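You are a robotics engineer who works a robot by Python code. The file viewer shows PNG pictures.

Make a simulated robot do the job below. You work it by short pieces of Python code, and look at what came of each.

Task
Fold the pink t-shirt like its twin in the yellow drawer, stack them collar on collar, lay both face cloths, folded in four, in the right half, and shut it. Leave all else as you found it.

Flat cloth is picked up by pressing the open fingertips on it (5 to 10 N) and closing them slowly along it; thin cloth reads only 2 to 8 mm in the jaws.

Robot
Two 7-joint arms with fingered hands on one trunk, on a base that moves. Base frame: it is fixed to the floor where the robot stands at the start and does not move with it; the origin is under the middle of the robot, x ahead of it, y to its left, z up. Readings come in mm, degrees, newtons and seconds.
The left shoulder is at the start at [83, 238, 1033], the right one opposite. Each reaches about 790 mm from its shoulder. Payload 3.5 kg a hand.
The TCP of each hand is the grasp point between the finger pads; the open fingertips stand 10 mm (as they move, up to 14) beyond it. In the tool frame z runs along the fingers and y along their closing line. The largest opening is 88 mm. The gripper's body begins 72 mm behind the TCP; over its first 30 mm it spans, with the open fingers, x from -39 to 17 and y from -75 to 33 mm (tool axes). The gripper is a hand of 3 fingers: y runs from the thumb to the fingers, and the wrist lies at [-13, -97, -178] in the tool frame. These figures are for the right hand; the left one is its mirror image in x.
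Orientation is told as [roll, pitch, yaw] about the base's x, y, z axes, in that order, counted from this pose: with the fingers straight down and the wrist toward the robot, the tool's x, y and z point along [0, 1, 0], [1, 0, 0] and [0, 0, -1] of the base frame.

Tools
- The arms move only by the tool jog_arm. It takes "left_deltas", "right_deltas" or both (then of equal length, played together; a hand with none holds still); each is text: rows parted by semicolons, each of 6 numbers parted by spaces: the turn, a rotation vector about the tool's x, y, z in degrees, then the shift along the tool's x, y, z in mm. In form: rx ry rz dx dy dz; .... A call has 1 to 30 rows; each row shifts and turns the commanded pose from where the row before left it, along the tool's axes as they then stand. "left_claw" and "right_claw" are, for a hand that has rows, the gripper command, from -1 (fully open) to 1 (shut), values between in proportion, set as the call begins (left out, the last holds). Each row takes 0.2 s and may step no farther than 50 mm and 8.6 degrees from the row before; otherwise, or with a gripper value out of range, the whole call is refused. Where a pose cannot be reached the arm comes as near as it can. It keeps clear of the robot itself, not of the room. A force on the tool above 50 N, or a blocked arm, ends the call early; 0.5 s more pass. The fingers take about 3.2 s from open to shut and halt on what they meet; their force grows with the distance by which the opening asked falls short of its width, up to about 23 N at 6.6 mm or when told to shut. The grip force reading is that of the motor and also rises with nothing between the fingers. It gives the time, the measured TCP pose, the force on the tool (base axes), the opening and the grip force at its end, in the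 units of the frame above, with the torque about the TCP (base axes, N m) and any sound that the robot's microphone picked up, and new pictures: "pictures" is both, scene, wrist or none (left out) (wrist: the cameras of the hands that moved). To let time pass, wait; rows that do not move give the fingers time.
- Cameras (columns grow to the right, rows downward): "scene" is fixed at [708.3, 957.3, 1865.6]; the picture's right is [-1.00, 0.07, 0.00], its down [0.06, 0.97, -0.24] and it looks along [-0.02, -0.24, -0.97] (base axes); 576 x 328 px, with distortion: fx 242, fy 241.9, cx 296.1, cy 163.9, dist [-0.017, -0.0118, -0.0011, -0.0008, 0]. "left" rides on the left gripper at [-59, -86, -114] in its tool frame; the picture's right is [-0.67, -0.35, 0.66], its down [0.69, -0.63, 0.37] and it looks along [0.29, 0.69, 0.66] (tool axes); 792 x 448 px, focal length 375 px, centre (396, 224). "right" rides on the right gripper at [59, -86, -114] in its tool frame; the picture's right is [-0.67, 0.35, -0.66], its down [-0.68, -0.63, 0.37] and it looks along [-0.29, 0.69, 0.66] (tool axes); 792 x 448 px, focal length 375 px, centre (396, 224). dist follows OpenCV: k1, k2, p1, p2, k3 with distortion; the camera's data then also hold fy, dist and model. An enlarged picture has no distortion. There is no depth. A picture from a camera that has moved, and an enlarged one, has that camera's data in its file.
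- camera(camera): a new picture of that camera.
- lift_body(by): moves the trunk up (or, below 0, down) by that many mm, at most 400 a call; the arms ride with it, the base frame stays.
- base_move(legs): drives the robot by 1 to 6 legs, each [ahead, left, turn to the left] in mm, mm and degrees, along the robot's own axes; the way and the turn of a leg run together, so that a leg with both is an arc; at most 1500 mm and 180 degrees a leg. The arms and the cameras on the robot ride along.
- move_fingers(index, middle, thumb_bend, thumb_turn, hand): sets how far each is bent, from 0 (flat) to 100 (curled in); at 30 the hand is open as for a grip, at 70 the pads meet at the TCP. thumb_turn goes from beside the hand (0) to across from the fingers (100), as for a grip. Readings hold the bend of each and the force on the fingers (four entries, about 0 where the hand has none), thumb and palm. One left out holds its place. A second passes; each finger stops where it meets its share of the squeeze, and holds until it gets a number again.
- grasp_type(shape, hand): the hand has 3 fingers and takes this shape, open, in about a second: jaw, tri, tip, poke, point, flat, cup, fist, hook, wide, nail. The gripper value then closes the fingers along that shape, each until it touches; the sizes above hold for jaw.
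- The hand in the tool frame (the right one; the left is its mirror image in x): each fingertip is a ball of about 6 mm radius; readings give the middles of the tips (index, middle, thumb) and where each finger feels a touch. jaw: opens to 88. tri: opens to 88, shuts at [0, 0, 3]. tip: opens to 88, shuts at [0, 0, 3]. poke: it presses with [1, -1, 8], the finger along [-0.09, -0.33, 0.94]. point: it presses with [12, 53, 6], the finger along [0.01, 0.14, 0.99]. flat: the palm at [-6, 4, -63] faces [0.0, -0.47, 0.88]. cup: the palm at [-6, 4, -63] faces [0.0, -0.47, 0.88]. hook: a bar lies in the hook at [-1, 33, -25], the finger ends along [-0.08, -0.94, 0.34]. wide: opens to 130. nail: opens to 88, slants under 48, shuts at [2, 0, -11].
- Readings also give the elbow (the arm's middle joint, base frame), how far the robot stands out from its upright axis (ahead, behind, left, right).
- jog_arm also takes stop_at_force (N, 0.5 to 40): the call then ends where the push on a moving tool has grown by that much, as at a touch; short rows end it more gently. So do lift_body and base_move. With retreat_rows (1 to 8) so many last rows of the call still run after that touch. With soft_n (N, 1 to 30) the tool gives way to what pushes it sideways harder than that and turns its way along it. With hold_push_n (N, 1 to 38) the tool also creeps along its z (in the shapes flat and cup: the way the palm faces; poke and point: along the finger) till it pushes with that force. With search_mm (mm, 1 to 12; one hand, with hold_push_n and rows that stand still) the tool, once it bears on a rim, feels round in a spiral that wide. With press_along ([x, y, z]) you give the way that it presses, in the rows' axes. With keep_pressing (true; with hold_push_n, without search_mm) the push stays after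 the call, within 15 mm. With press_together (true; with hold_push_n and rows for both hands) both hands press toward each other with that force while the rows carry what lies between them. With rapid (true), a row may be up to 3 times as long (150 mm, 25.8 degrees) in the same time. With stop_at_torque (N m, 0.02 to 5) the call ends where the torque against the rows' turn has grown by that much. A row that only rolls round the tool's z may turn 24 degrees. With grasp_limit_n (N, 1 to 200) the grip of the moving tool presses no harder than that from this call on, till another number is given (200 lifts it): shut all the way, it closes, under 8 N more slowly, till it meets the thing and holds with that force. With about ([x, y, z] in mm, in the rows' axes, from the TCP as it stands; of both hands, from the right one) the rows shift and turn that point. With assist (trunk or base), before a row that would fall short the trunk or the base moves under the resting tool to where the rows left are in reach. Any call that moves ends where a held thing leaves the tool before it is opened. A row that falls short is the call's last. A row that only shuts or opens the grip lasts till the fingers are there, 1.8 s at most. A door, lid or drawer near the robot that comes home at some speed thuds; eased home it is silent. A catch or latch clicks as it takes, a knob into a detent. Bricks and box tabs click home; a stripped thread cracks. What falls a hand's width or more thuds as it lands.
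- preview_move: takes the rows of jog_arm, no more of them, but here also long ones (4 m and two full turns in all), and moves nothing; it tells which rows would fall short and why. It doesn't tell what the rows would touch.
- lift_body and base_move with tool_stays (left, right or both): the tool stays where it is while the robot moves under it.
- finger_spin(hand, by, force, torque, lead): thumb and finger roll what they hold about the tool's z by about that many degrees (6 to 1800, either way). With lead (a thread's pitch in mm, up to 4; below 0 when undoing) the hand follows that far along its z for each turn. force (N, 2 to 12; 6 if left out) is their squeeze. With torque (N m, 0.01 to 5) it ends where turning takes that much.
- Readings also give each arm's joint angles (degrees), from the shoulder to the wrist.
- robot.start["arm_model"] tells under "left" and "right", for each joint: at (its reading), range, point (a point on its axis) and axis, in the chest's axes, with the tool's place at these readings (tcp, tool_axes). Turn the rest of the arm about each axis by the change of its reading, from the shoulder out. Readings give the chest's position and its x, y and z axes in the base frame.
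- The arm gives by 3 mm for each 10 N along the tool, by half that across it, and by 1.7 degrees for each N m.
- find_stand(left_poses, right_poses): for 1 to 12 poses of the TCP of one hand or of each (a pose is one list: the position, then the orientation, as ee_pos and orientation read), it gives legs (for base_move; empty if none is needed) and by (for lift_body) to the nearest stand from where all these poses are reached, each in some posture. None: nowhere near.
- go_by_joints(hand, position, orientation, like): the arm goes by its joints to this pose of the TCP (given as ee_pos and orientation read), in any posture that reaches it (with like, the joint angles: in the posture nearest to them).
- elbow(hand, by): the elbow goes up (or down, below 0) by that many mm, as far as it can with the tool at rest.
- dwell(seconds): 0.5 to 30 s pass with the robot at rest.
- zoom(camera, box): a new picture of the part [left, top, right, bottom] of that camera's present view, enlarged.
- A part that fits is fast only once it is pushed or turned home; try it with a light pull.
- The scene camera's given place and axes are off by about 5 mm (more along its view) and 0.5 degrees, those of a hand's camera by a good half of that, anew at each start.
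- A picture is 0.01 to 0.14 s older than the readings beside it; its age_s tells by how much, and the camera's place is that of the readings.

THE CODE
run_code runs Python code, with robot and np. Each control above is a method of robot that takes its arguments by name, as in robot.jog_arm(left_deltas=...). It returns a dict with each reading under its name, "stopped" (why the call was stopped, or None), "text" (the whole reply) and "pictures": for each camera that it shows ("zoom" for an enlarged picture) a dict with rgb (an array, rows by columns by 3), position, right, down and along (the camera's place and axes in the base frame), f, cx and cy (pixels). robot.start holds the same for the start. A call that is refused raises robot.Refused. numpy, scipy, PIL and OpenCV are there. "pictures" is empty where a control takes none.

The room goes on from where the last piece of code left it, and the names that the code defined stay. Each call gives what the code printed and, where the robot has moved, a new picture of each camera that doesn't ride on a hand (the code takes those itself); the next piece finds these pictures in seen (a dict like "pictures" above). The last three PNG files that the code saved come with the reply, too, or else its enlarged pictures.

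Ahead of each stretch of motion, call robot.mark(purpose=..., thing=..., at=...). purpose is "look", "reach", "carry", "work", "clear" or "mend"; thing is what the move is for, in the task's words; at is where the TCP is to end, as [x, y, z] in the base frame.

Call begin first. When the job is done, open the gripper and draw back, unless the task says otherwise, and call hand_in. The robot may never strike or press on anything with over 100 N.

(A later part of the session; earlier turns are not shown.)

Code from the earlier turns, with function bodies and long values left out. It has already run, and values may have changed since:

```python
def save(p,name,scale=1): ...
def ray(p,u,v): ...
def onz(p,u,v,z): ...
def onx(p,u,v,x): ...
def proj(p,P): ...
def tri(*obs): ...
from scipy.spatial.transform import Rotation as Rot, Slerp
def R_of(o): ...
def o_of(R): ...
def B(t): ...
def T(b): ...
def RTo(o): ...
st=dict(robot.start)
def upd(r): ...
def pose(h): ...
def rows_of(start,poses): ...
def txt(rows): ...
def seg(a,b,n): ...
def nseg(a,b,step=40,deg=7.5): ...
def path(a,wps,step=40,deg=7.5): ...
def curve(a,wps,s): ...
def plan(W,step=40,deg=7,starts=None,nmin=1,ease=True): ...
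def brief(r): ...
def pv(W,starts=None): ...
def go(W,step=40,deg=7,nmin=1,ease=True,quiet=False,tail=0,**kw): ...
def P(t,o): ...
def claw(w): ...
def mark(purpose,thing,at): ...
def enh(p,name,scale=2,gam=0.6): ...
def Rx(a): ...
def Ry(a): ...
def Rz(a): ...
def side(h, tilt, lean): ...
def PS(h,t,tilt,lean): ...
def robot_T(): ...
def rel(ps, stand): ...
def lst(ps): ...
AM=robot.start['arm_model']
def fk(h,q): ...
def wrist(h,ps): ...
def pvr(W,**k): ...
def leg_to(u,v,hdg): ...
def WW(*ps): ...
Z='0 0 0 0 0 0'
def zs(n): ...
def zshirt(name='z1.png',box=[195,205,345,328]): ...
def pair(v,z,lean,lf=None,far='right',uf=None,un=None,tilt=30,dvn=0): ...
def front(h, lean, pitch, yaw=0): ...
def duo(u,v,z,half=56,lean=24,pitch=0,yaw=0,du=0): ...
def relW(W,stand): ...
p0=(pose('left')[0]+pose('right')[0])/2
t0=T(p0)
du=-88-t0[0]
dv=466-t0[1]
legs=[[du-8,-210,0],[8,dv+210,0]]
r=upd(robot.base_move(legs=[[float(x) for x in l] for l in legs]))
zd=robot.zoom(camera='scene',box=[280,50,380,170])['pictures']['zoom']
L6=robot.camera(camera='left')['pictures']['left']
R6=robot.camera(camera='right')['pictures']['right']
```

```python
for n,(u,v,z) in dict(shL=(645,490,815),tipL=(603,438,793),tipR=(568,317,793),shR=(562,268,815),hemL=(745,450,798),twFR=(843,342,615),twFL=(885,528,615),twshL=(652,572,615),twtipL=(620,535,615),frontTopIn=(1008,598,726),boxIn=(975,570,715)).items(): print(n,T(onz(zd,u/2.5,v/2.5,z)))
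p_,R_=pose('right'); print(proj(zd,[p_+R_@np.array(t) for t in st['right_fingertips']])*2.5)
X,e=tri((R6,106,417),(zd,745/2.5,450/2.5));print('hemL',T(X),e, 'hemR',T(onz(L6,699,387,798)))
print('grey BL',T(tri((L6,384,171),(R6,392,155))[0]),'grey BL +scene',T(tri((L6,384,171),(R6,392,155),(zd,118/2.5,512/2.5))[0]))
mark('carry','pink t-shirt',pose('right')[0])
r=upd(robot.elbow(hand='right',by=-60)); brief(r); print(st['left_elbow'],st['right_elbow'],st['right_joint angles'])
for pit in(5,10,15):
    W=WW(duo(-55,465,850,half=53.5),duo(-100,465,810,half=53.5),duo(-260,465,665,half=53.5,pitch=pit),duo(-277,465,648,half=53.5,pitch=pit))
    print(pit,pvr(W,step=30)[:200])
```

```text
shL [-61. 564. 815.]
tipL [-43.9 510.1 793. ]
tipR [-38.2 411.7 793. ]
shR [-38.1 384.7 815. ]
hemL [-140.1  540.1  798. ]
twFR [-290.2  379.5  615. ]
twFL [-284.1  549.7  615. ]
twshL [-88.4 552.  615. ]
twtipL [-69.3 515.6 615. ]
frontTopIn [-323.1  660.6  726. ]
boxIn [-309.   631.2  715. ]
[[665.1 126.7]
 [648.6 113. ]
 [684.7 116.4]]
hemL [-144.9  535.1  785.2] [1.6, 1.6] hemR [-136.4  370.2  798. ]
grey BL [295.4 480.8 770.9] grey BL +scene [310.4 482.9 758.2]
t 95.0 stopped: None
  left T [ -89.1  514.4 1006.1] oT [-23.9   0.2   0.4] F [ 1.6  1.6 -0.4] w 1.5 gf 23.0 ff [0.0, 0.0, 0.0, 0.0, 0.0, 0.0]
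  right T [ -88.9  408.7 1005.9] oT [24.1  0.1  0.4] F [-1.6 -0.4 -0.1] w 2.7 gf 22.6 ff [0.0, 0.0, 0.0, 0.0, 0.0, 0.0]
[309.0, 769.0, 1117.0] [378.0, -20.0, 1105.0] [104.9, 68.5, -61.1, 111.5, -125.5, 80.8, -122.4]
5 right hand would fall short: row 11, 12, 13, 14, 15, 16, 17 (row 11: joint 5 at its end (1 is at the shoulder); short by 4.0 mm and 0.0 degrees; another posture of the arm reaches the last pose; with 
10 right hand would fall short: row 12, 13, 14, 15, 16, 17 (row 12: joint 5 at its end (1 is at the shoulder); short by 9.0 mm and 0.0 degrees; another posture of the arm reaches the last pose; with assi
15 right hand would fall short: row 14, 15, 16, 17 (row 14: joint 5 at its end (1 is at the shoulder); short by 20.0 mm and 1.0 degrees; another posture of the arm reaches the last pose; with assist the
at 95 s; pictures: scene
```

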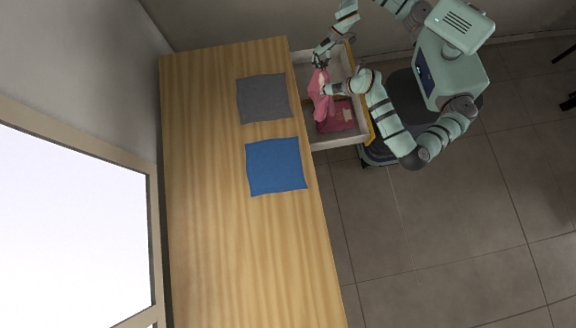

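```python
from scipy.optimize import least_squares
def chest(): return np.array(st['chest position'],float),np.array(st['chest axes'],float).T
def elb(h,q):
    m=AM[h]; Rr=np.eye(3); t=np.zeros(3)
    for a0_,p0,ax,qi in list(zip(m['at'],m['point'],m['axis'],q))[:3]:
        ax=np.array(ax)/np.linalg.norm(ax); Q=Rot.from_rotvec(ax*np.radians(qi-a0_)).as_matrix(); p0=np.array(p0)
        t=t+Rr@(p0-Q@p0); Rr=Rr@Q
    C,A=chest(); return C+A@(t+Rr@np.array(m['point'][3]))
def ik(h,ps,q0,fix=None,lim=True,dz=0):
    C,A=chest(); C=C+[0,0,dz]; pt=A.T@(ps[0]-C); Rt=A.T@ps[1]; rg=np.array(AM[h]['range'])
    def f(q):
        p,R=fk(h,q); e=np.r_[p-pt,3*np.degrees(Rot.from_matrix(R@Rt.T).as_rotvec()),0.01*(q-q0)]
        return np.r_[e,(q[fix[0]]-fix[1])*2] if fix else e
    q0=np.array(q0,float)
    s_=least_squares(f,np.clip(q0,rg[:,0]+.1,rg[:,1]-.1),bounds=(rg[:,0],rg[:,1]) if lim else(-np.inf,np.inf))
    return s_.x,np.linalg.norm(s_.fun[:6])
print(st['left_joint angles'],st['right_joint angles'])
W=WW(duo(-55,465,850,half=53.5),duo(-100,465,810,half=53.5),duo(-180,465,735,half=53.5,pitch=5),duo(-260,465,665,half=53.5,pitch=10),duo(-277,465,648,half=53.5,pitch=10))
print('left alone',pvr({'left':W['left']},step=30)[:200])
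for h in('left','right'):
    q=st[h+'_joint angles']
    for ps in W[h]:
        q,e=ik(h,ps,q,lim=False); print(h,q,round(e,1),T(elb(h,q)))
    q_=q
    for j2 in(-10,0,10,20,30,40,50,60,70):
        qq,e=ik(h,ps,q_,fix=(1,j2),lim=False); print('   ',qq,round(e,1),T(elb(h,qq)))
```

```text
[111.4, 57.5, -66.3, 107.0, 97.8, -82.7, 111.6] [104.9, 68.5, -61.1, 111.5, -125.5, 80.8, -122.4]
left alone every row is in reach
left [ 93.   51.8 -71.3 102.9  72.5 -67.3 107.7] 0.0 [-274.4  861.9 1021.7]
left [ 87.   52.7 -72.5 112.5  63.3 -70.3 117.4] 0.0 [-283.8  874.7  996.1]
left [ 76.7  51.2 -76.2 122.1  53.5 -75.3 128.4] 0.0 [-301.3  883.4  946. ]
left [ 65.5  47.7 -81.4 126.4  42.9 -79.3 135.6] 0.0 [-328.8  884.7  890.3]
left [ 62.4  46.6 -82.9 126.5  38.6 -80.1 137. ] 0.0 [-338.5  884.2  875.3]
    [  3.8 -10.  -20.4 124.1  27.4 -98.2  54.1] 0.0 [-609.6  667.9  728.6]
    [  8.    0.  -25.2 124.4  31.1 -98.4  65.6] 0.0 [-589.1  716.8  719.9]
    [ 13.1  10.  -30.8 124.7  34.5 -97.7  77.2] 0.0 [-560.3  764.9  720.5]
    [ 19.5  20.  -37.6 125.1  37.4 -95.8  89.1] 0.0 [-522.9  810.3  731.8]
    [ 28.1  30.  -46.8 125.5  39.4 -92.6 101.8] 0.0 [-475.7  850.4  756.5]
    [ 41.5  40.  -60.9 126.1  40.3 -87.4 117.4] 0.0 [-413.   881.1  802.5]
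    [ 69.   47.8 -90.  126.7  37.1 -76.5 142.5] 2.6 [-320.2  880.8  900.1]
    [ 68.6  50.2 -90.  127.3  35.2 -72.  140.7] 11.1 [-324.8  891.6  905.5]
    [ 68.3  52.5 -90.  127.9  33.5 -67.9 139.1] 19.4 [-329.7  901.6  910.8]
right [  87.3   60.5  -66.6  107.  -141.4   65.5 -114.2] 0.0 [-295.4   78.8 1016.1]
right [  80.9   62.1  -67.7  116.7 -152.2   66.8 -105.7] 0.0 [-309.    64.4  994.2]
right [  70.3   61.5  -71.7  126.4 -165.8   70.1  -96.9] 0.0 [-330.1   53.   951.4]
right [  59.2   58.5  -77.3  130.8 -180.1   72.9  -91.3] 0.0 [-357.8   49.5  902.8]
right [  56.    57.4  -78.9  130.9 -185.2   73.3  -90. ] 0.0 [-367.2   49.7  889.2]
    [   1.5  -10.   -10.4  128.5 -207.4  101.3 -195.7] 0.0 [-616.8  307.5  728.7]
    [   3.8    0.   -15.1  128.6 -203.5   99.9 -184.4] 0.0 [-605.9  258.2  721.3]
    [   6.8   10.   -20.1  128.8 -199.3   97.7 -172.5] 0.0 [-587.8  209.2  721.8]
    [  10.8   20.   -25.9  129.1 -195.3   94.6 -159.9] 0.0 [-562.5  162.3  730.8]
    [  16.2   30.   -32.8  129.4 -191.4   90.8 -146.5] 0.0 [-529.8  119.2  749. ]
    [  23.7   40.   -42.   129.8 -188.    86.1 -131.6] 0.0 [-488.6   82.2  778.1]
    [  35.7   50.   -56.   130.4 -185.4   80.2 -113.4] 0.0 [-434.8   54.7  823.4]
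    [  65.8   58.6  -90.   131.1 -185.9   69.9  -79.6] 1.6 [-341.2   56.   919.7]
    [  65.5   61.1  -90.   131.4 -184.7   65.3  -78.3] 10.1 [-347.    46.8  926.6]
at 95 s; pictures: scene
```

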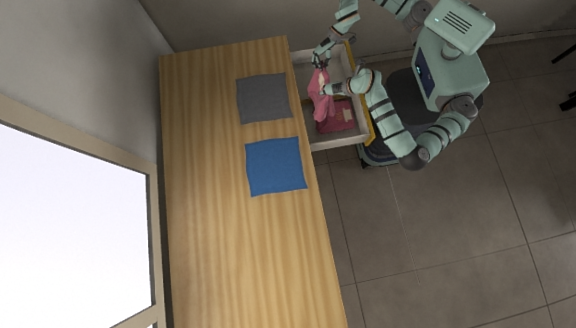

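```python
q_end=np.array([56.,57.4,-78.9,130.9,-185.2,73.3,-90.])
def q5(du=0,dv=0,dz=0,lean=24,pitch=10,yaw=0):
    ps=duo(-277+du,465+dv,650+dz,half=53.5,pitch=pitch,lean=lean,yaw=yaw)['right']
    q,e=ik('right',ps,q_end,lim=False); return np.round(q),round(e,1)
for k in[dict(),dict(du=60),dict(du=120),dict(dv=60),dict(dv=-60),dict(dz=100),dict(lean=10),dict(lean=35),dict(pitch=20),dict(pitch=0),dict(yaw=15),dict(yaw=-15),dict(du=120,dz=100),dict(du=60,dz=100,lean=18),dict(du=120,lean=15,pitch=15)]:
    print(k,*q5(**k))
```

```text
{} [  56.   58.  -79.  131. -185.   74.  -90.] 0.0
{'du': 60} [  61.   56.  -76.  121. -173.   65.  -94.] 0.0
{'du': 120} [  65.   54.  -74.  109. -161.   58. -100.] 0.0
{'dv': 60} [  61.   45.  -81.  127. -188.   83.  -91.] 0.0
{'dv': -60} [  52.   70.  -78.  133. -181.   61.  -88.] 0.0
{'dz': 100} [  68.   64.  -73.  144. -173.   85.  -92.] 0.0
{'lean': 10} [  67.   51.  -86.  130. -185.   93.  -99.] 0.0
{'lean': 35} [  48.   61.  -74.  130. -185.   57.  -81.] 0.0
{'pitch': 20} [  60.   58.  -77.  128. -167.   70.  -94.] 0.0
{'pitch': 0} [  51.   56.  -80.  133. -203.   78.  -89.] 0.0
{'yaw': 15} [  61.   61.  -82.  128. -171.   57. -100.] 0.0
{'yaw': -15} [  54.   53.  -79.  133. -197.   91.  -83.] 0.0
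{'du': 120, 'dz': 100} [  72.   60.  -67.  120. -152.   70. -106.] 0.0
{'du': 60, 'dz': 100, 'lean': 18} [  75.   61.  -72.  132. -162.   84. -102.] 0.0
{'du': 120, 'lean': 15, 'pitch': 15} [  70.   50.  -75.  106. -156.   70. -111.] 0.0
at 95 s; pictures: none, as the robot has not moved
```

```python
VT=465.5; H=53
S1=WW(duo(-66,VT,960,half=H),duo(-58,VT,900,half=H),duo(-40,VT,845,half=H),duo(-38,VT,832,half=H))
S2=WW(duo(-60,VT,822,half=H),duo(-112,VT,806,half=H,pitch=3,yaw=4))
for pit,yw in[(12,15),(14,18),(15,22)]:
    S3=WW(duo(-180,VT,752,half=H,pitch=pit*.6,yaw=yw*.6),duo(-245,VT,688,half=H,pitch=pit*.9,yaw=yw*.9),duo(-275,VT,652,half=H,pitch=pit,yaw=yw))
    print(pit,yw,pvr({h:S1[h]+S2[h]+S3[h] for h in S1},step=24)[:200])
```

```text
12 15 right hand would fall short: row 22 (row 22: joint 5 at its end (1 is at the shoulder); short by 11.0 mm and 0.0 degrees; another posture of the arm reaches the last pose; with assist the robot looks 
14 18 every row is in reach
15 22 every row is in reach
at 95 s; pictures: scene
```

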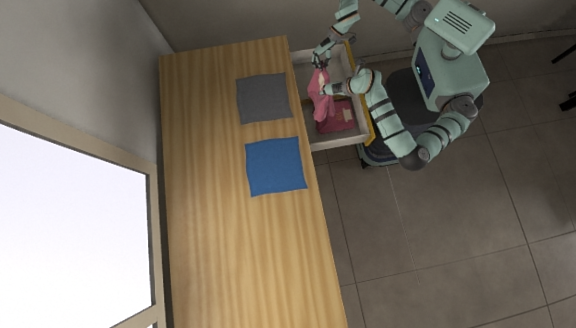

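```python
mark('carry','pink t-shirt',B([-38,VT-H,832]))
r=go(S1,step=22,pictures='wrist')
L7=r['pictures']['left'];R7=r['pictures']['right'];enh(L7,'l.png',1,0.7);enh(R7,'r.png',1,0.7)
def zdr(box=[290,70,370,160]):
    z=robot.zoom(camera='scene',box=box)['pictures']['zoom'];enh(z,'z1.png',2.5,0.75);return z
zd=zdr()
```

```text
t 97.9 stopped: None
  left T [-37.9 518.5 831.8] oT [-23.9  -0.2  -0.3] F [ 1.3  2.  -0.7] w 1.5 gf 22.8 ff [0.1, 0.1, 0.1, 0.0, 0.0, 0.0]
  right T [-38.1 412.1 831.5] oT [23.9 -0.1 -0.2] F [-2.6  0.4  0.3] w 2.7 gf 23.3 ff [0.0, 0.0, 0.1, 0.1, 0.1, 0.0]
  * left joints allow a turn about the tool's z of [30.0, -100.0]
  * right joints allow a turn about the tool's z of [140.0, -30.0]
at 99 s; pictures: scene, l.png, r.png, z1.png
```

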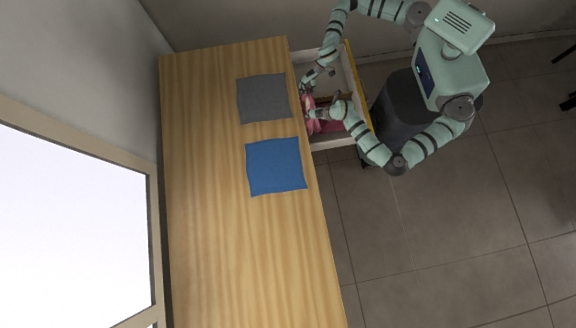

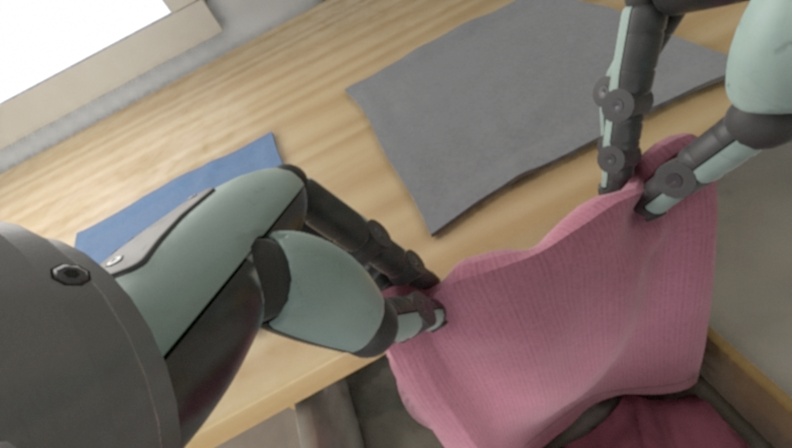

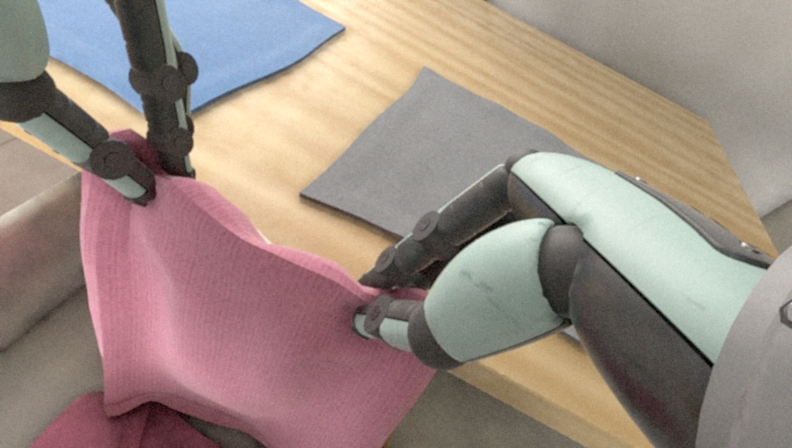

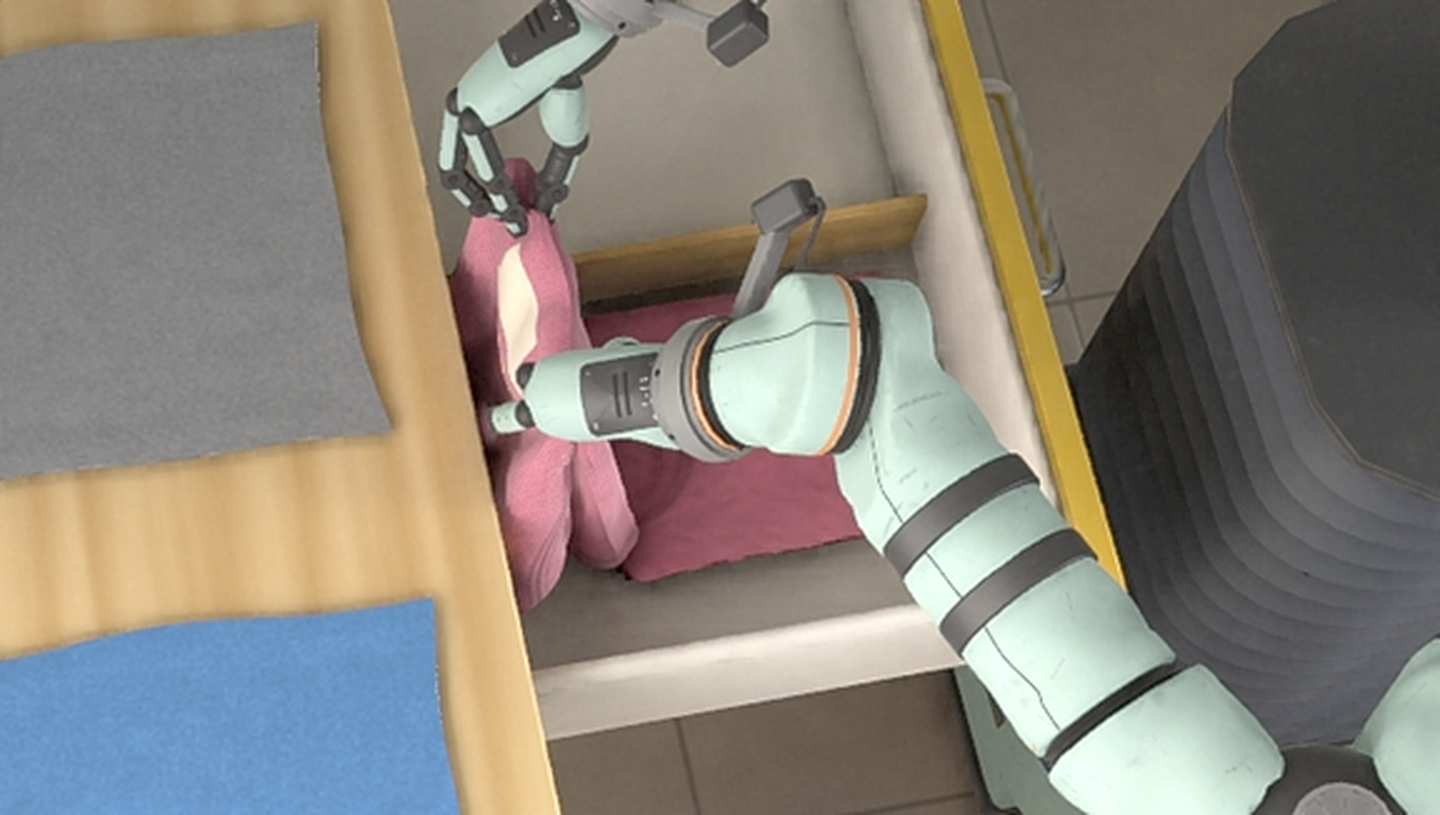

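```python
S2=WW(duo(-58,VT,821,half=H),duo(-112,VT,806,half=H,pitch=3,yaw=4),duo(-180,VT,754,half=H,pitch=8,yaw=10))
mark('carry','pink t-shirt',B([-275,VT-H,652]))
r=go(S2,step=15,pictures='wrist')
L7=r['pictures']['left'];R7=r['pictures']['right'];enh(L7,'l.png',1,0.7);enh(R7,'r.png',1,0.7);zd=zdr()
```

```text
t 101.7 stopped: None
  left T [-180.5  517.6  754.4] oT [-23.9   8.1  -9.8] F [3.3 2.  1.3] w 1.5 gf 22.5 ff [0.0, 0.0, 0.0, 0.0, 0.1, 0.1]
  right T [-180.3  412.2  754.5] oT [24.2  8.1 10.1] F [-0.5  0.8  0.3] w 2.7 gf 22.6 ff [0.0, 0.0, 0.1, 0.0, 0.0, 0.0]
  * left joints allow a turn about the tool's z of [40.0, -110.0]
  * right joints allow a turn about the tool's z of [340.0, -30.0]
at 102 s; pictures: scene, l.png, r.png, z1.png
```

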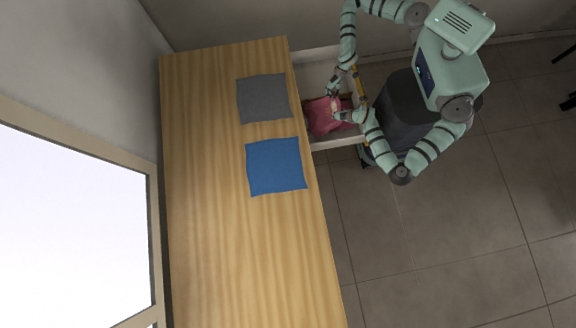

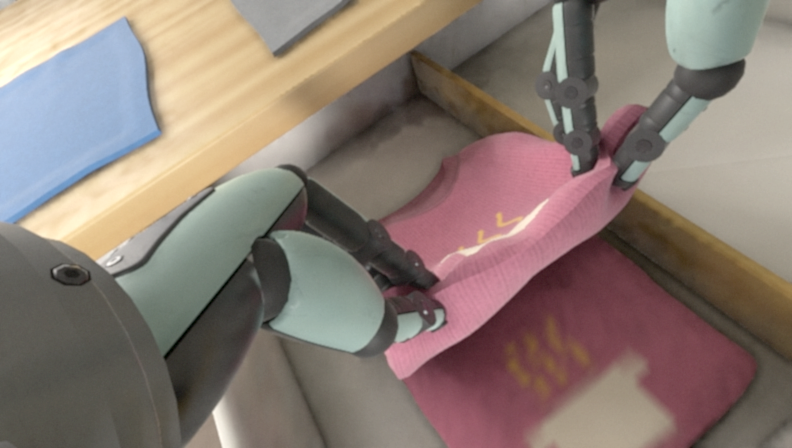

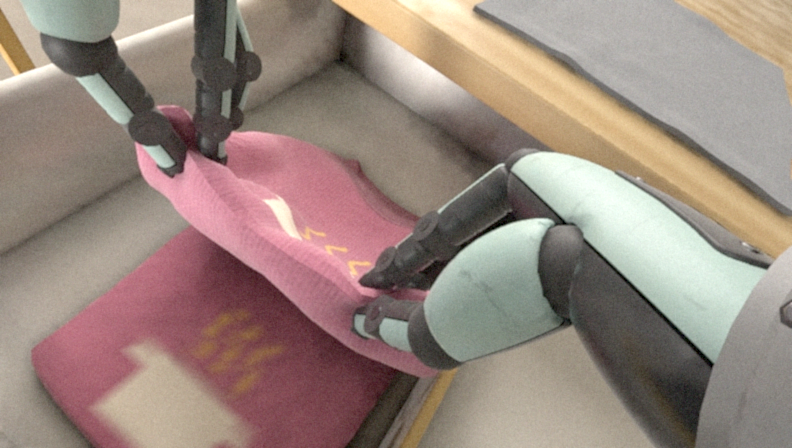

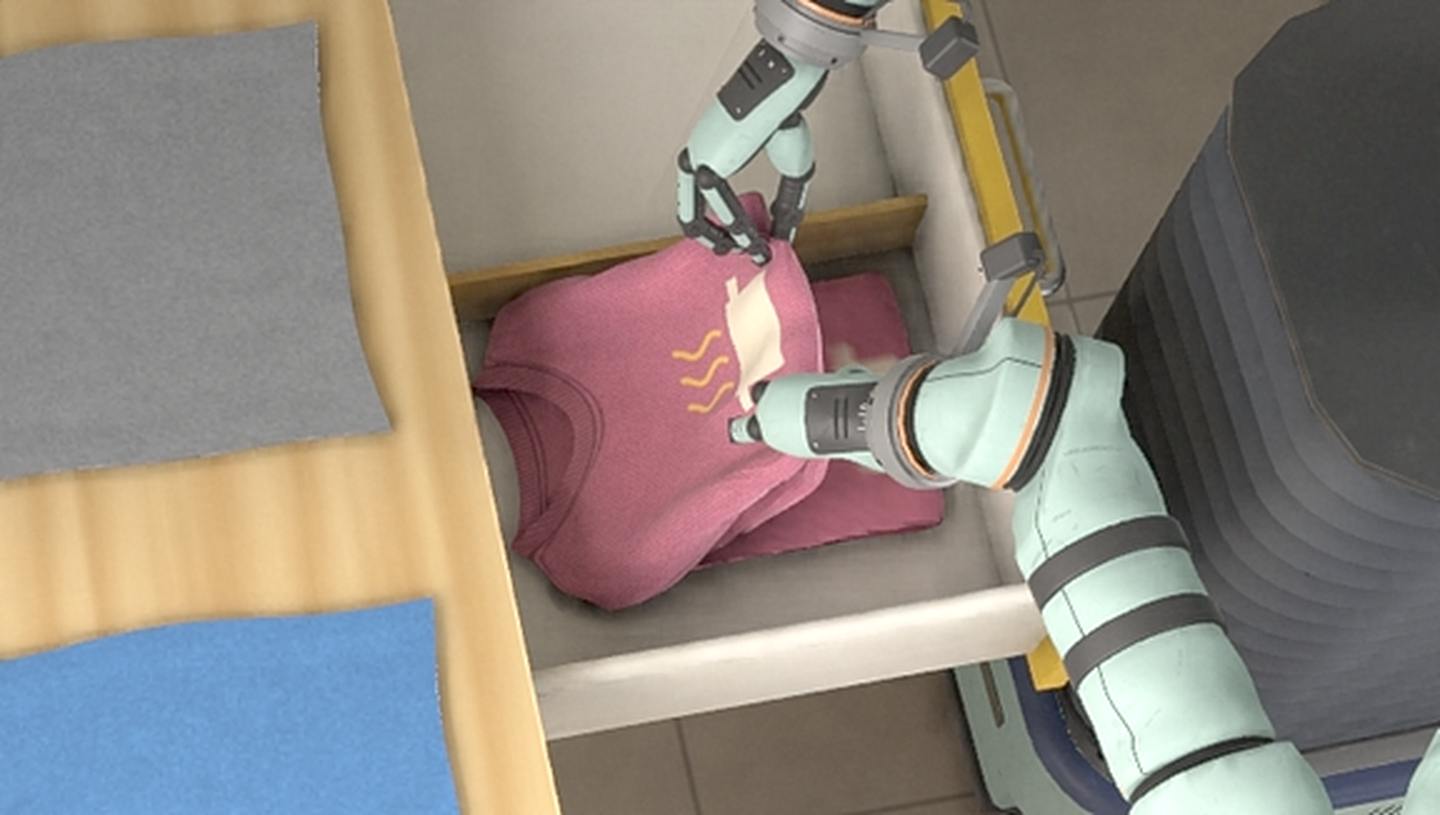

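```python
for n,o in dict(FL=[(R7,33,358),(zd,943/2.5,523/2.5)],FR=[(L7,757,370),(zd,888/2.5,276/2.5)],steam=[(L7,549,318),(R7,268,349)],tipR=[(L7,444,161),(zd,470/2.5,386/2.5)],tipL=[(R7,358,160),(zd,513/2.5,546/2.5)]).items():
    X,e=tri(*o);print(n,T(X),e)
for z in(612,620): print(z,T(onz(R7,33,358,z)),T(onz(L7,757,370,z)))
print('back',T(onz(R7,342,60,605)),T(onz(L7,418,92,605)))
for n,(u,v,z) in dict(shL=(610,608,625),shR=(500,305,625)).items(): print(n,T(onz(zd,u/2.5,v/2.5,z)))
```

```text
FL [-281.5  553.   622.1] [0.6, 0.6]
FR [-281.8  395.   642.1] [0.1, 0.1]
steam [-199.   452.4  636.6] [1.5, 1.5]
tipR [-17.6 405.1 608.6] [1.0, 1.0]
tipL [-19.8 516.7 621.5] [2.9, 2.9]
612 [-282.2  558.2  612. ] [-285.9  380.   612. ]
620 [-281.2  553.9  620. ] [-284.8  384.   620. ]
back [111.4 633.8 605. ] [ 93.2 360.1 605. ]
shL [-70.7 570.4 625. ]
shR [-44.6 361.1 625. ]
at 102 s; pictures: none, as the robot has not moved
```

```python
VT=467
S3=WW(duo(-243,VT,692,half=H,pitch=12.5,yaw=16),duo(-271,VT,657,half=H,pitch=14,yaw=18))
print(pvr(S3,step=12))
r=go(S3,step=12,stop_at_force=8,pictures='wrist')
L7=r['pictures']['left'];R7=r['pictures']['right'];enh(L7,'l.png',1,0.7);enh(R7,'r.png',1,0.7);zd=zdr([300,85,370,150])
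```

```text
every row is in reach
t 107.7 stopped: None
  left T [-270.7  520.2  658.6] oT [-24.4  13.9 -18.2] F [ 4.8 -0.7  3.7] w 1.8 gf 23.0 ff [0.0, 0.1, 0.1, 0.0, 0.1, 0.0]
  right T [-270.3  414.   659.1] oT [24.  13.8 18. ] F [1.3 3.  5.9] w 2.7 gf 23.3 ff [0.0, 0.0, 0.0, 0.0, 0.0, 0.1]
  * left joints allow a turn about the tool's z of [280.0, -50.0]
  * right joints allow a turn about the tool's z of [340.0, -40.0]
at 108 s; pictures: scene, l.png, r.png, z1.png
```

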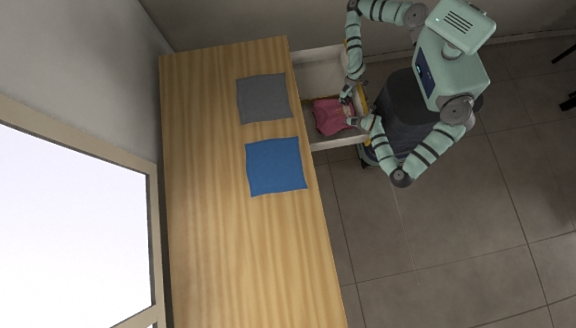

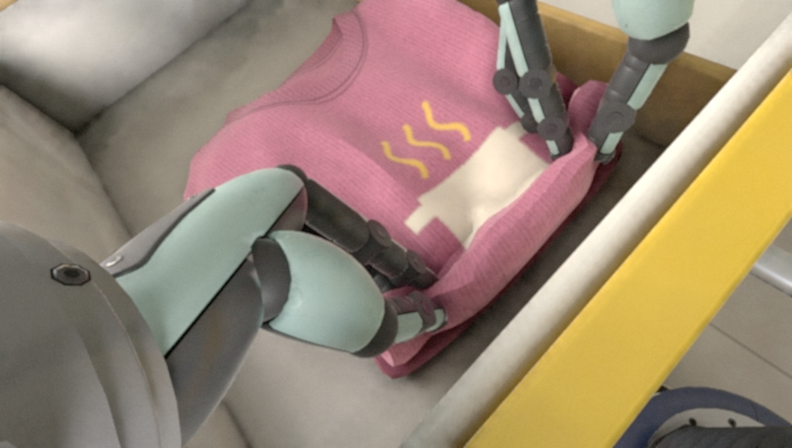

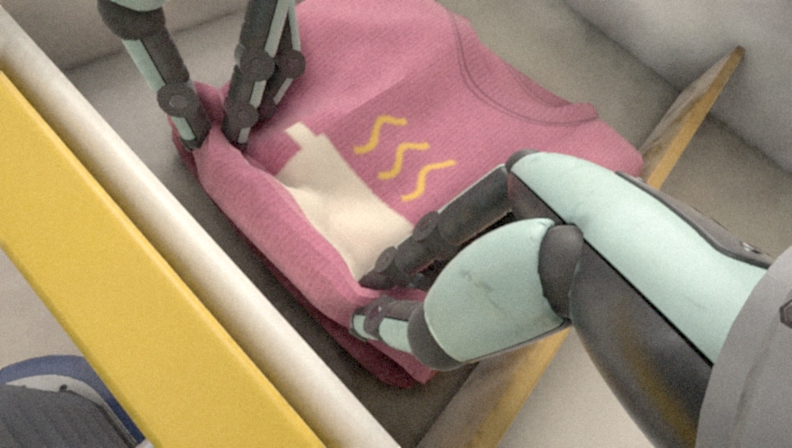

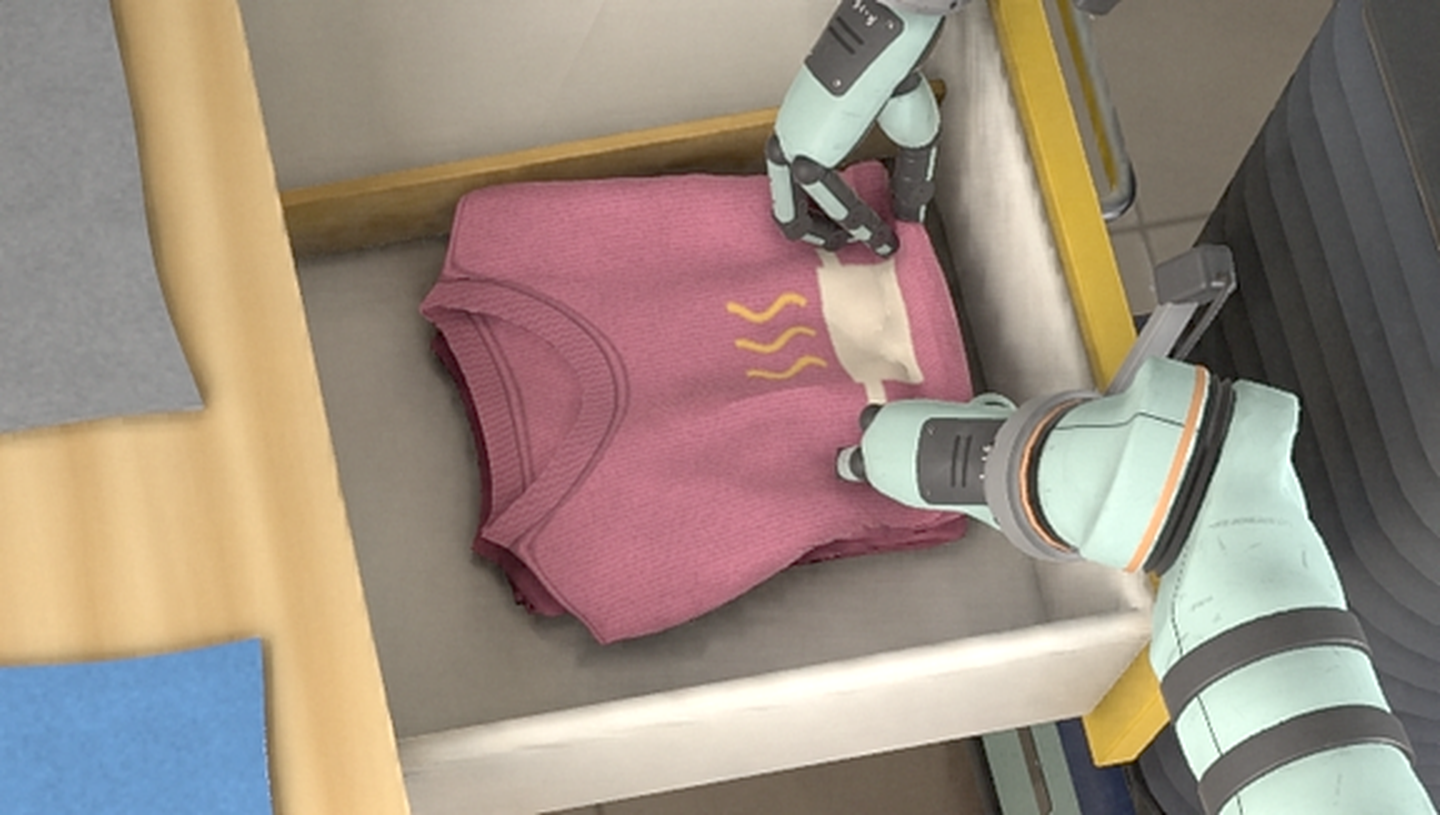

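```python
for n,o in dict(tipR=[(L7,333,19),(R7,596,105),(zd,420/2.5,312/2.5)],tipL=[(L7,229,113),(zd,480/2.5,538/2.5)],shR=[(R7,642,160),(zd,462/2.5,197/2.5)],shL=[(L7,184,195),(zd,605/2.5,643/2.5)],steam=[(L7,427,101),(R7,453,161),(zd,728/2.5,306/2.5)],steam3=[(L7,384,141),(R7,404,120),(zd,748/2.5,375/2.5)]).items():
    X,e=tri(*o);print(n,T(X),e)
for n,(u,v) in dict(shR=(462,197),R1=(560,180),R2=(700,173),R3=(870,162),shL=(605,643),L1=(700,617),L2=(800,555),L3=(950,520)).items(): print(n,[T(onz(zd,u/2.5,v/2.5,z)) for z in(630,645)])
a=robot.zoom(camera='left',box=[130,0,530,226])['pictures']['zoom'];enh(a,'l.png',1.5,0.8)
a=robot.zoom(camera='right',box=[280,0,680,226])['pictures']['zoom'];enh(a,'r.png',1.5,0.8)
a=robot.zoom(camera='scene',box=[308,112,348,142])['pictures']['zoom'];enh(a,'z1.png',2,0.6)
```

```text
tipR [-63.3 409.1 642.6] [6.7, 9.2, 3.9]
tipL [-69.4 516.6 631.9] [2.1, 2.1]
shR [-90.4 365.8 657.8] [3.6, 3.6]
shL [-111.2  574.9  635.6] [3.0, 3.0]
steam [-194.7  438.8  654.8] [4.9, 5.8, 2.3]
steam3 [-195.7  472.5  654.9] [4.6, 5.3, 2.3]
shR [array([-95.6, 355.3, 630. ]), array([-92.9, 363.2, 645. ])]
R1 [array([-140.8,  355.2,  630. ]), array([-137.5,  363. ,  645. ])]
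R2 [array([-203.8,  363.5,  630. ]), array([-199.7,  371.2,  645. ])]
R3 [array([-280.5,  372.3,  630. ]), array([-275.5,  380. ,  645. ])]
shL [array([-113.2,  575.8,  630. ]), array([-110.3,  581. ,  645. ])]
L1 [array([-156.4,  571.7,  630. ]), array([-152.9,  577. ,  645. ])]
L2 [array([-205.7,  551.7,  630. ]), array([-201.6,  557.2,  645. ])]
L3 [array([-274.1,  547.9,  630. ]), array([-269.2,  553.4,  645. ])]
at 108 s; pictures: l.png, r.png, z1.png
```

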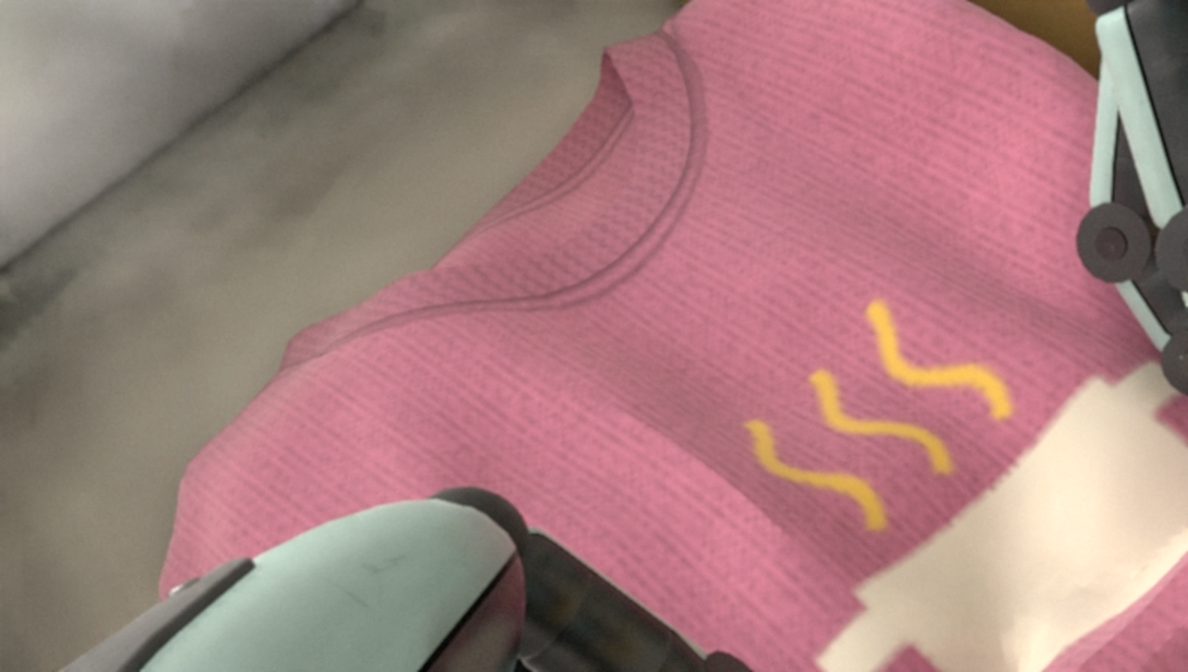

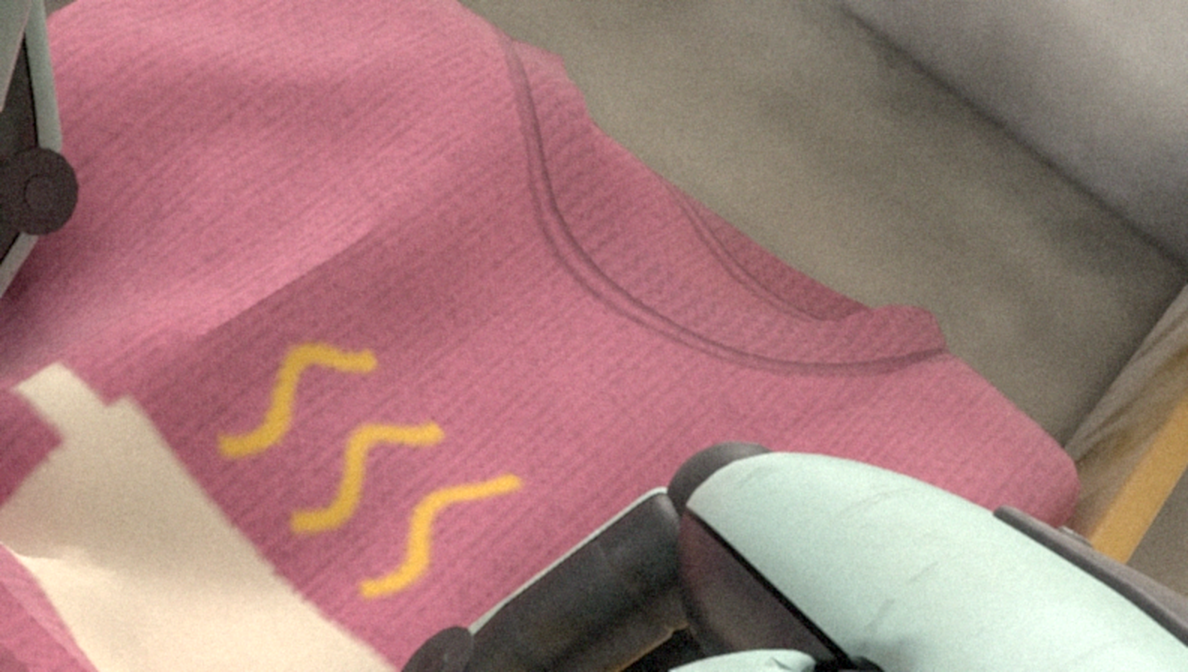

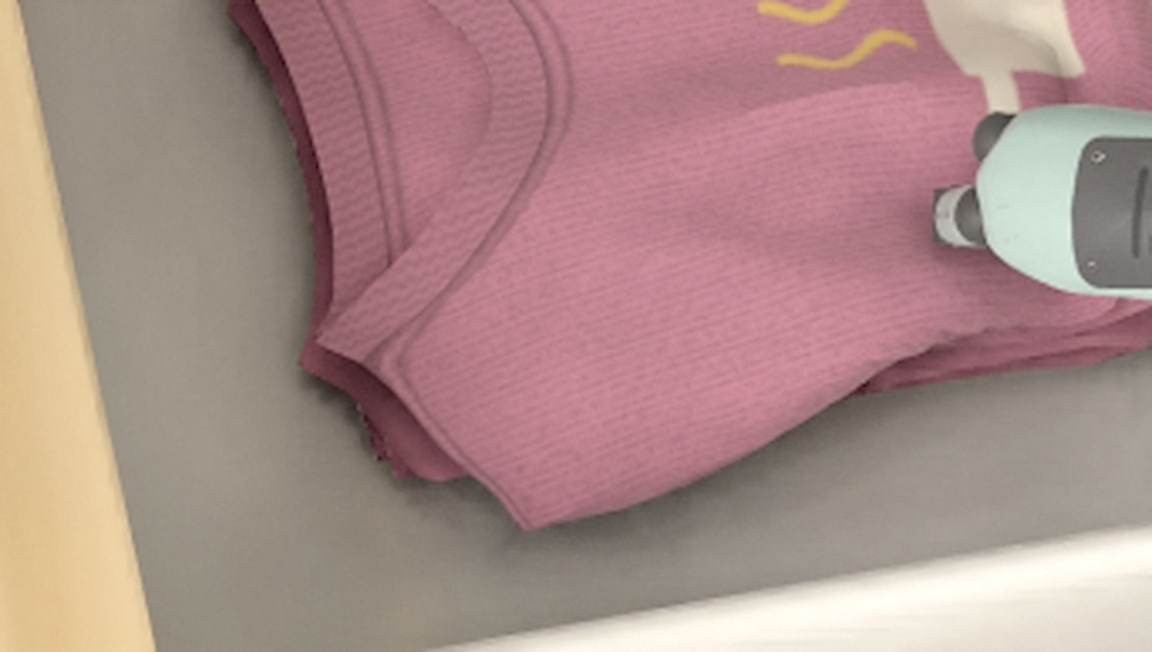

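```python
mark('clear','pink t-shirt',B([-240,VT-90,800]))
r=upd(robot.jog_arm(left_deltas=Z,right_deltas=Z,left_claw=claw(24),right_claw=claw(24))); brief(r)
W=WW(duo(-269,VT,690,half=H+8,pitch=14,yaw=18),duo(-235,VT,790,half=H+40,pitch=6,yaw=12,lean=20))
print(pvr(W,step=22))
r=go(W,step=22,pictures='wrist')
L8=r['pictures']['left'];R8=r['pictures']['right'];enh(L8,'l.png',1.5,0.7);enh(R8,'r.png',1.5,0.7);zd=zdr([300,85,370,150])
```

```text
t 110.2 stopped: None
  left T [-272.1  520.4  660.3] oT [-24.4  14.  -18.2] F [-0.2  1.1  6.1] w 24.3 gf 0.0 ff [0.0, 0.0, 0.0, 0.1, 0.0, 0.1]
  right T [-271.3  414.4  661.3] oT [24.  13.9 18. ] F [-2.5  0.3  4.1] w 26.1 gf 8.2 ff [0.0, 0.0, 0.1, 0.0, 0.0, 0.0]
  * left joints allow a turn about the tool's z of [280.0, -50.0]
  * right joints allow a turn about the tool's z of [340.0, -40.0]
every row is in reach
t 111.7 stopped: stopped in row 4 (right hand): the held thing left the tool; the commanded pose is now the measured one
  left T [-260.9  537.6  721.9] oT [-22.6  11.3 -15.8] F [0.9 1.  0.6] w 25.5 gf 0.0 ff [0.0, 0.0, 0.0, 0.0, 0.0, 0.1]
  right T [-262.2  394.7  720.1] oT [22.3 11.7 16. ] F [-2.5  0.8 -1.2] w 24.0 gf 0.1 ff [0.1, 0.0, 0.1, 0.0, 0.0, 0.0]
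  * left joints allow a turn about the tool's z of [40.0, -50.0]
  * right joints allow a turn about the tool's z of [340.0, -30.0]
at 112 s; pictures: scene, l.png, r.png, z1.png
```

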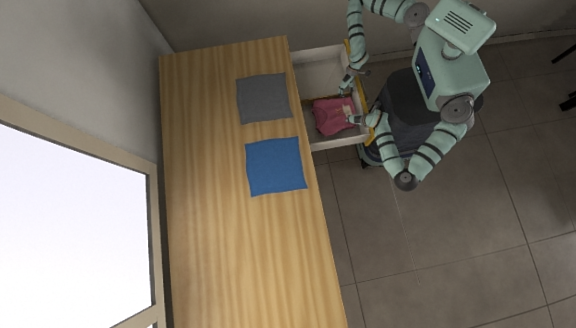

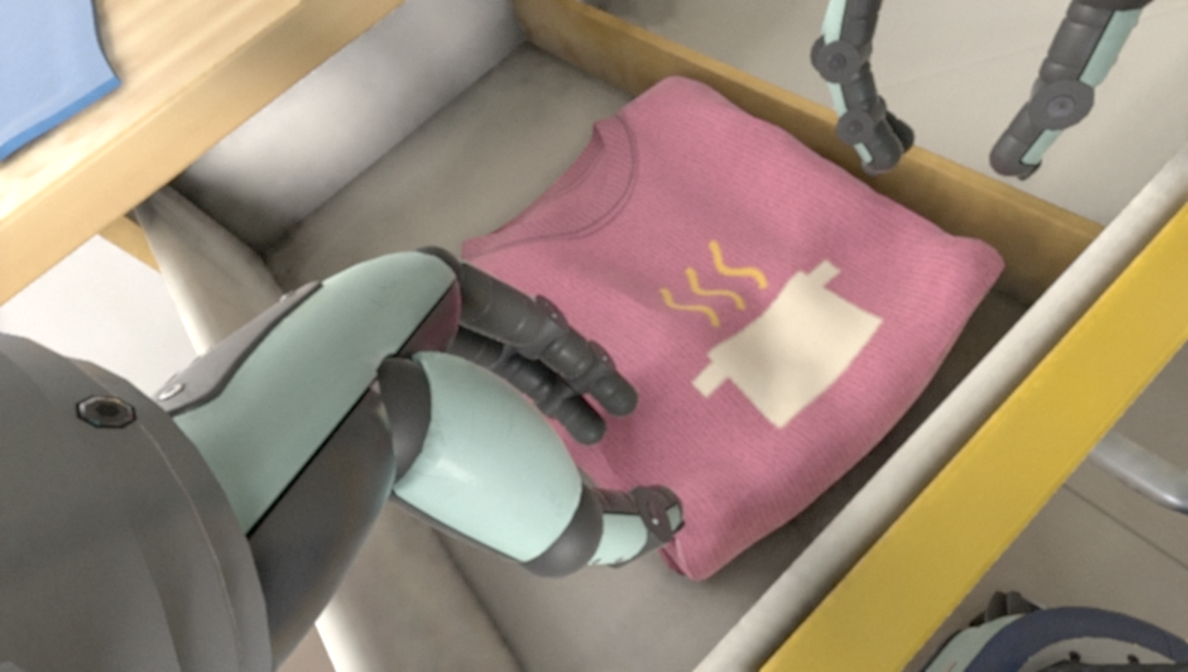

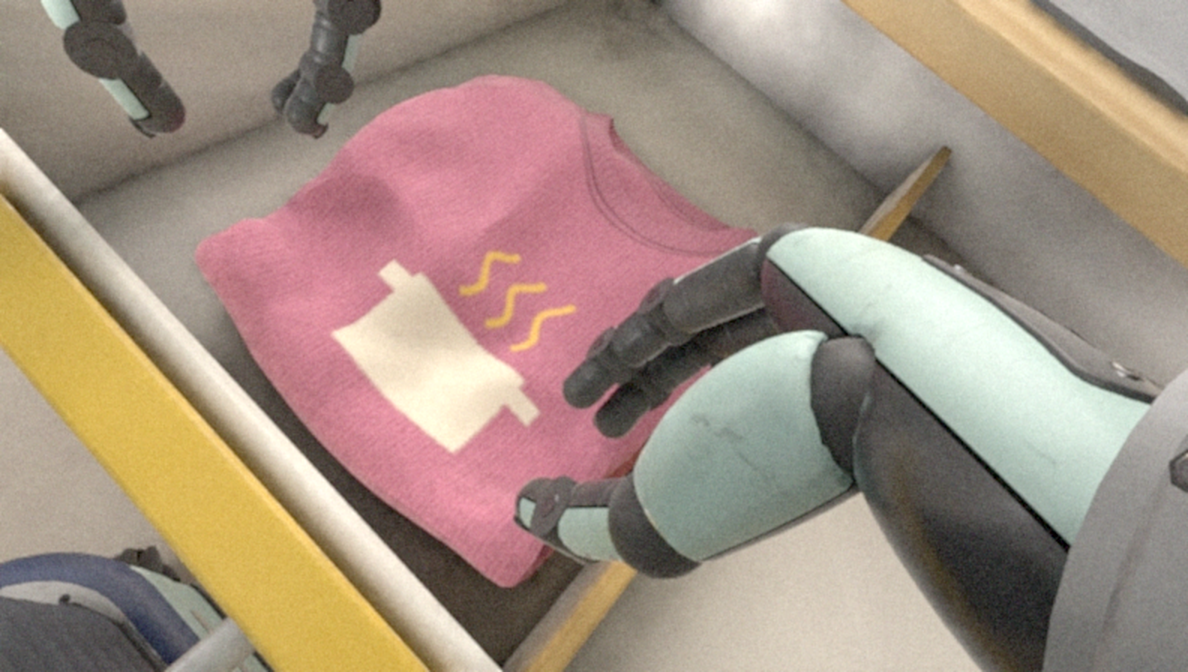

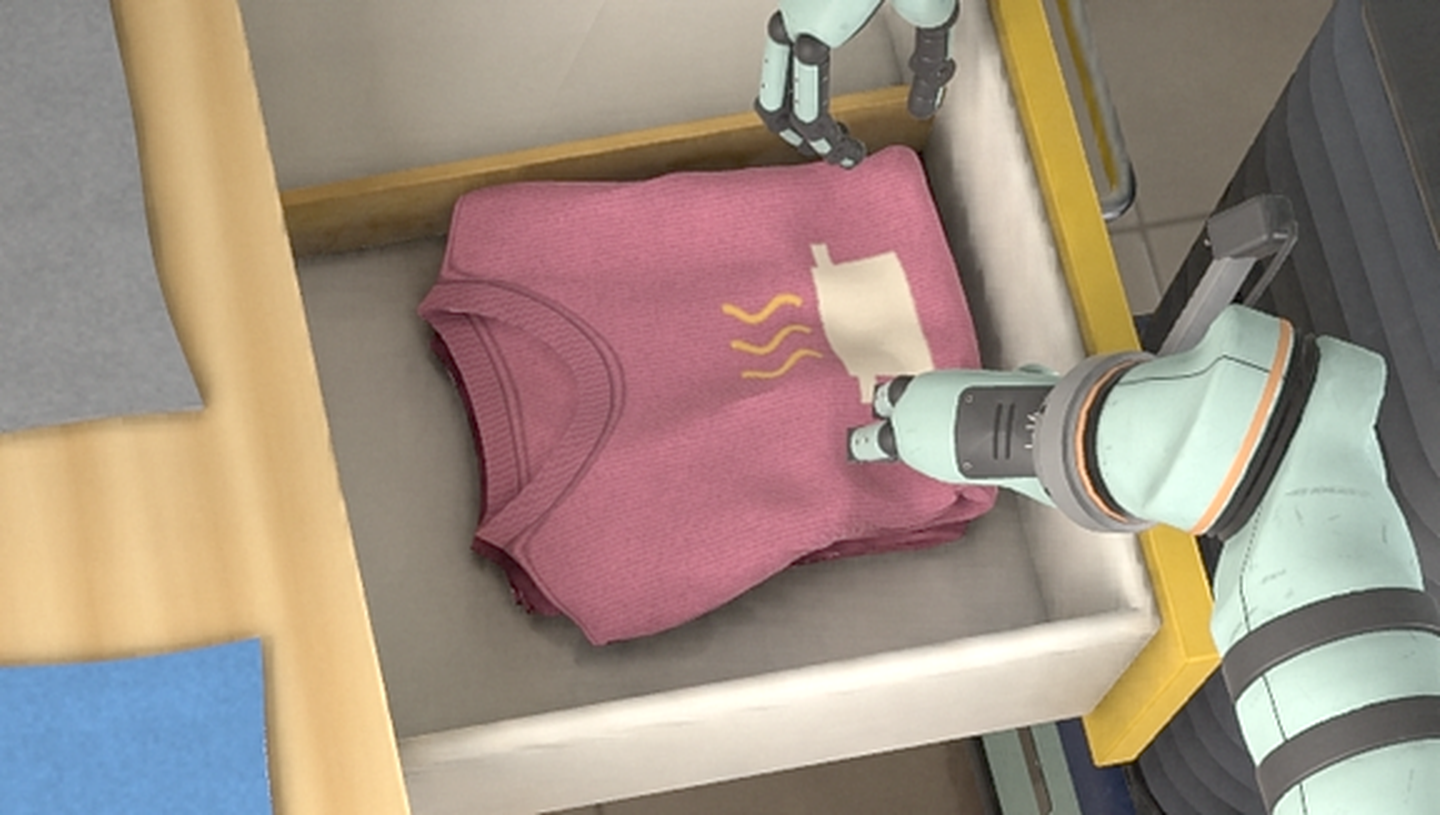

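```python
def o3(l=None,r_=None,s_=None,Lp=None,Rp=None,Sp=None):
    o=[]
    if l: o.append((Lp or L8,l[0]/1.5,l[1]/1.5))
    if r_: o.append((Rp or R8,r_[0]/1.5,r_[1]/1.5))
    if s_: o.append((Sp or zd,s_[0]/2.5,s_[1]/2.5))
    X,e=tri(*o); return T(X),e
print('potBR',o3((882,321),(455,453),(896,251)))
print('potBL',o3((780,428),(333,333)))
print('potTR',o3((827,260),(539,413),(810,245)))
print('potTL',o3((692,385),(392,260),(863,403)))
print('steam1',o3((714,243),(574,309),(724,307)))
print('steam3',o3((665,290),(517,257),(742,377)))
print('tipR',o3((594,124),None,(417,311)))
print('tipL',o3((463,245),(612,119),(478,533)))
print('FR',o3((1003,262),(510,587),(908,147)))
print('FL',o3((697,581),(196,252),(990,505)))
print('shR',o3((672,76),None,(462,195)))
print('shL',o3(None,(520,77),(598,645)))
```

```text
potBR (array([-271.9,  427. ,  651.8]), [1.7, 4.0, 2.5])
potBL (array([-273.3,  488.8,  658.3]), [2.0, 2.0])
potTR (array([-236.9,  416.1,  650.4]), [2.3, 3.8, 1.7])
potTL (array([-239. ,  499.3,  662.7]), [2.6, 3.2, 1.2])
steam1 (array([-192.5,  438.9,  652.7]), [3.5, 4.9, 1.9])
steam3 (array([-193.3,  472.8,  653.6]), [3.9, 4.4, 1.9])
tipR (array([-64.1, 407.5, 632.4]), [0.2, 0.2])
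tipL (array([-67.3, 516.9, 636.9]), [4.8, 6.1, 1.7])
FR (array([-289.4,  379.1,  652.1]), [1.5, 3.2, 2.1])
FL (array([-287. ,  550.3,  650.7]), [3.4, 2.2, 1.7])
shR (array([-92.5, 363.9, 647.4]), [0.4, 0.4])
shL (array([-100.1,  572.8,  644.5]), [10.9, 10.9])
at 112 s; pictures: none, as the robot has not moved
```

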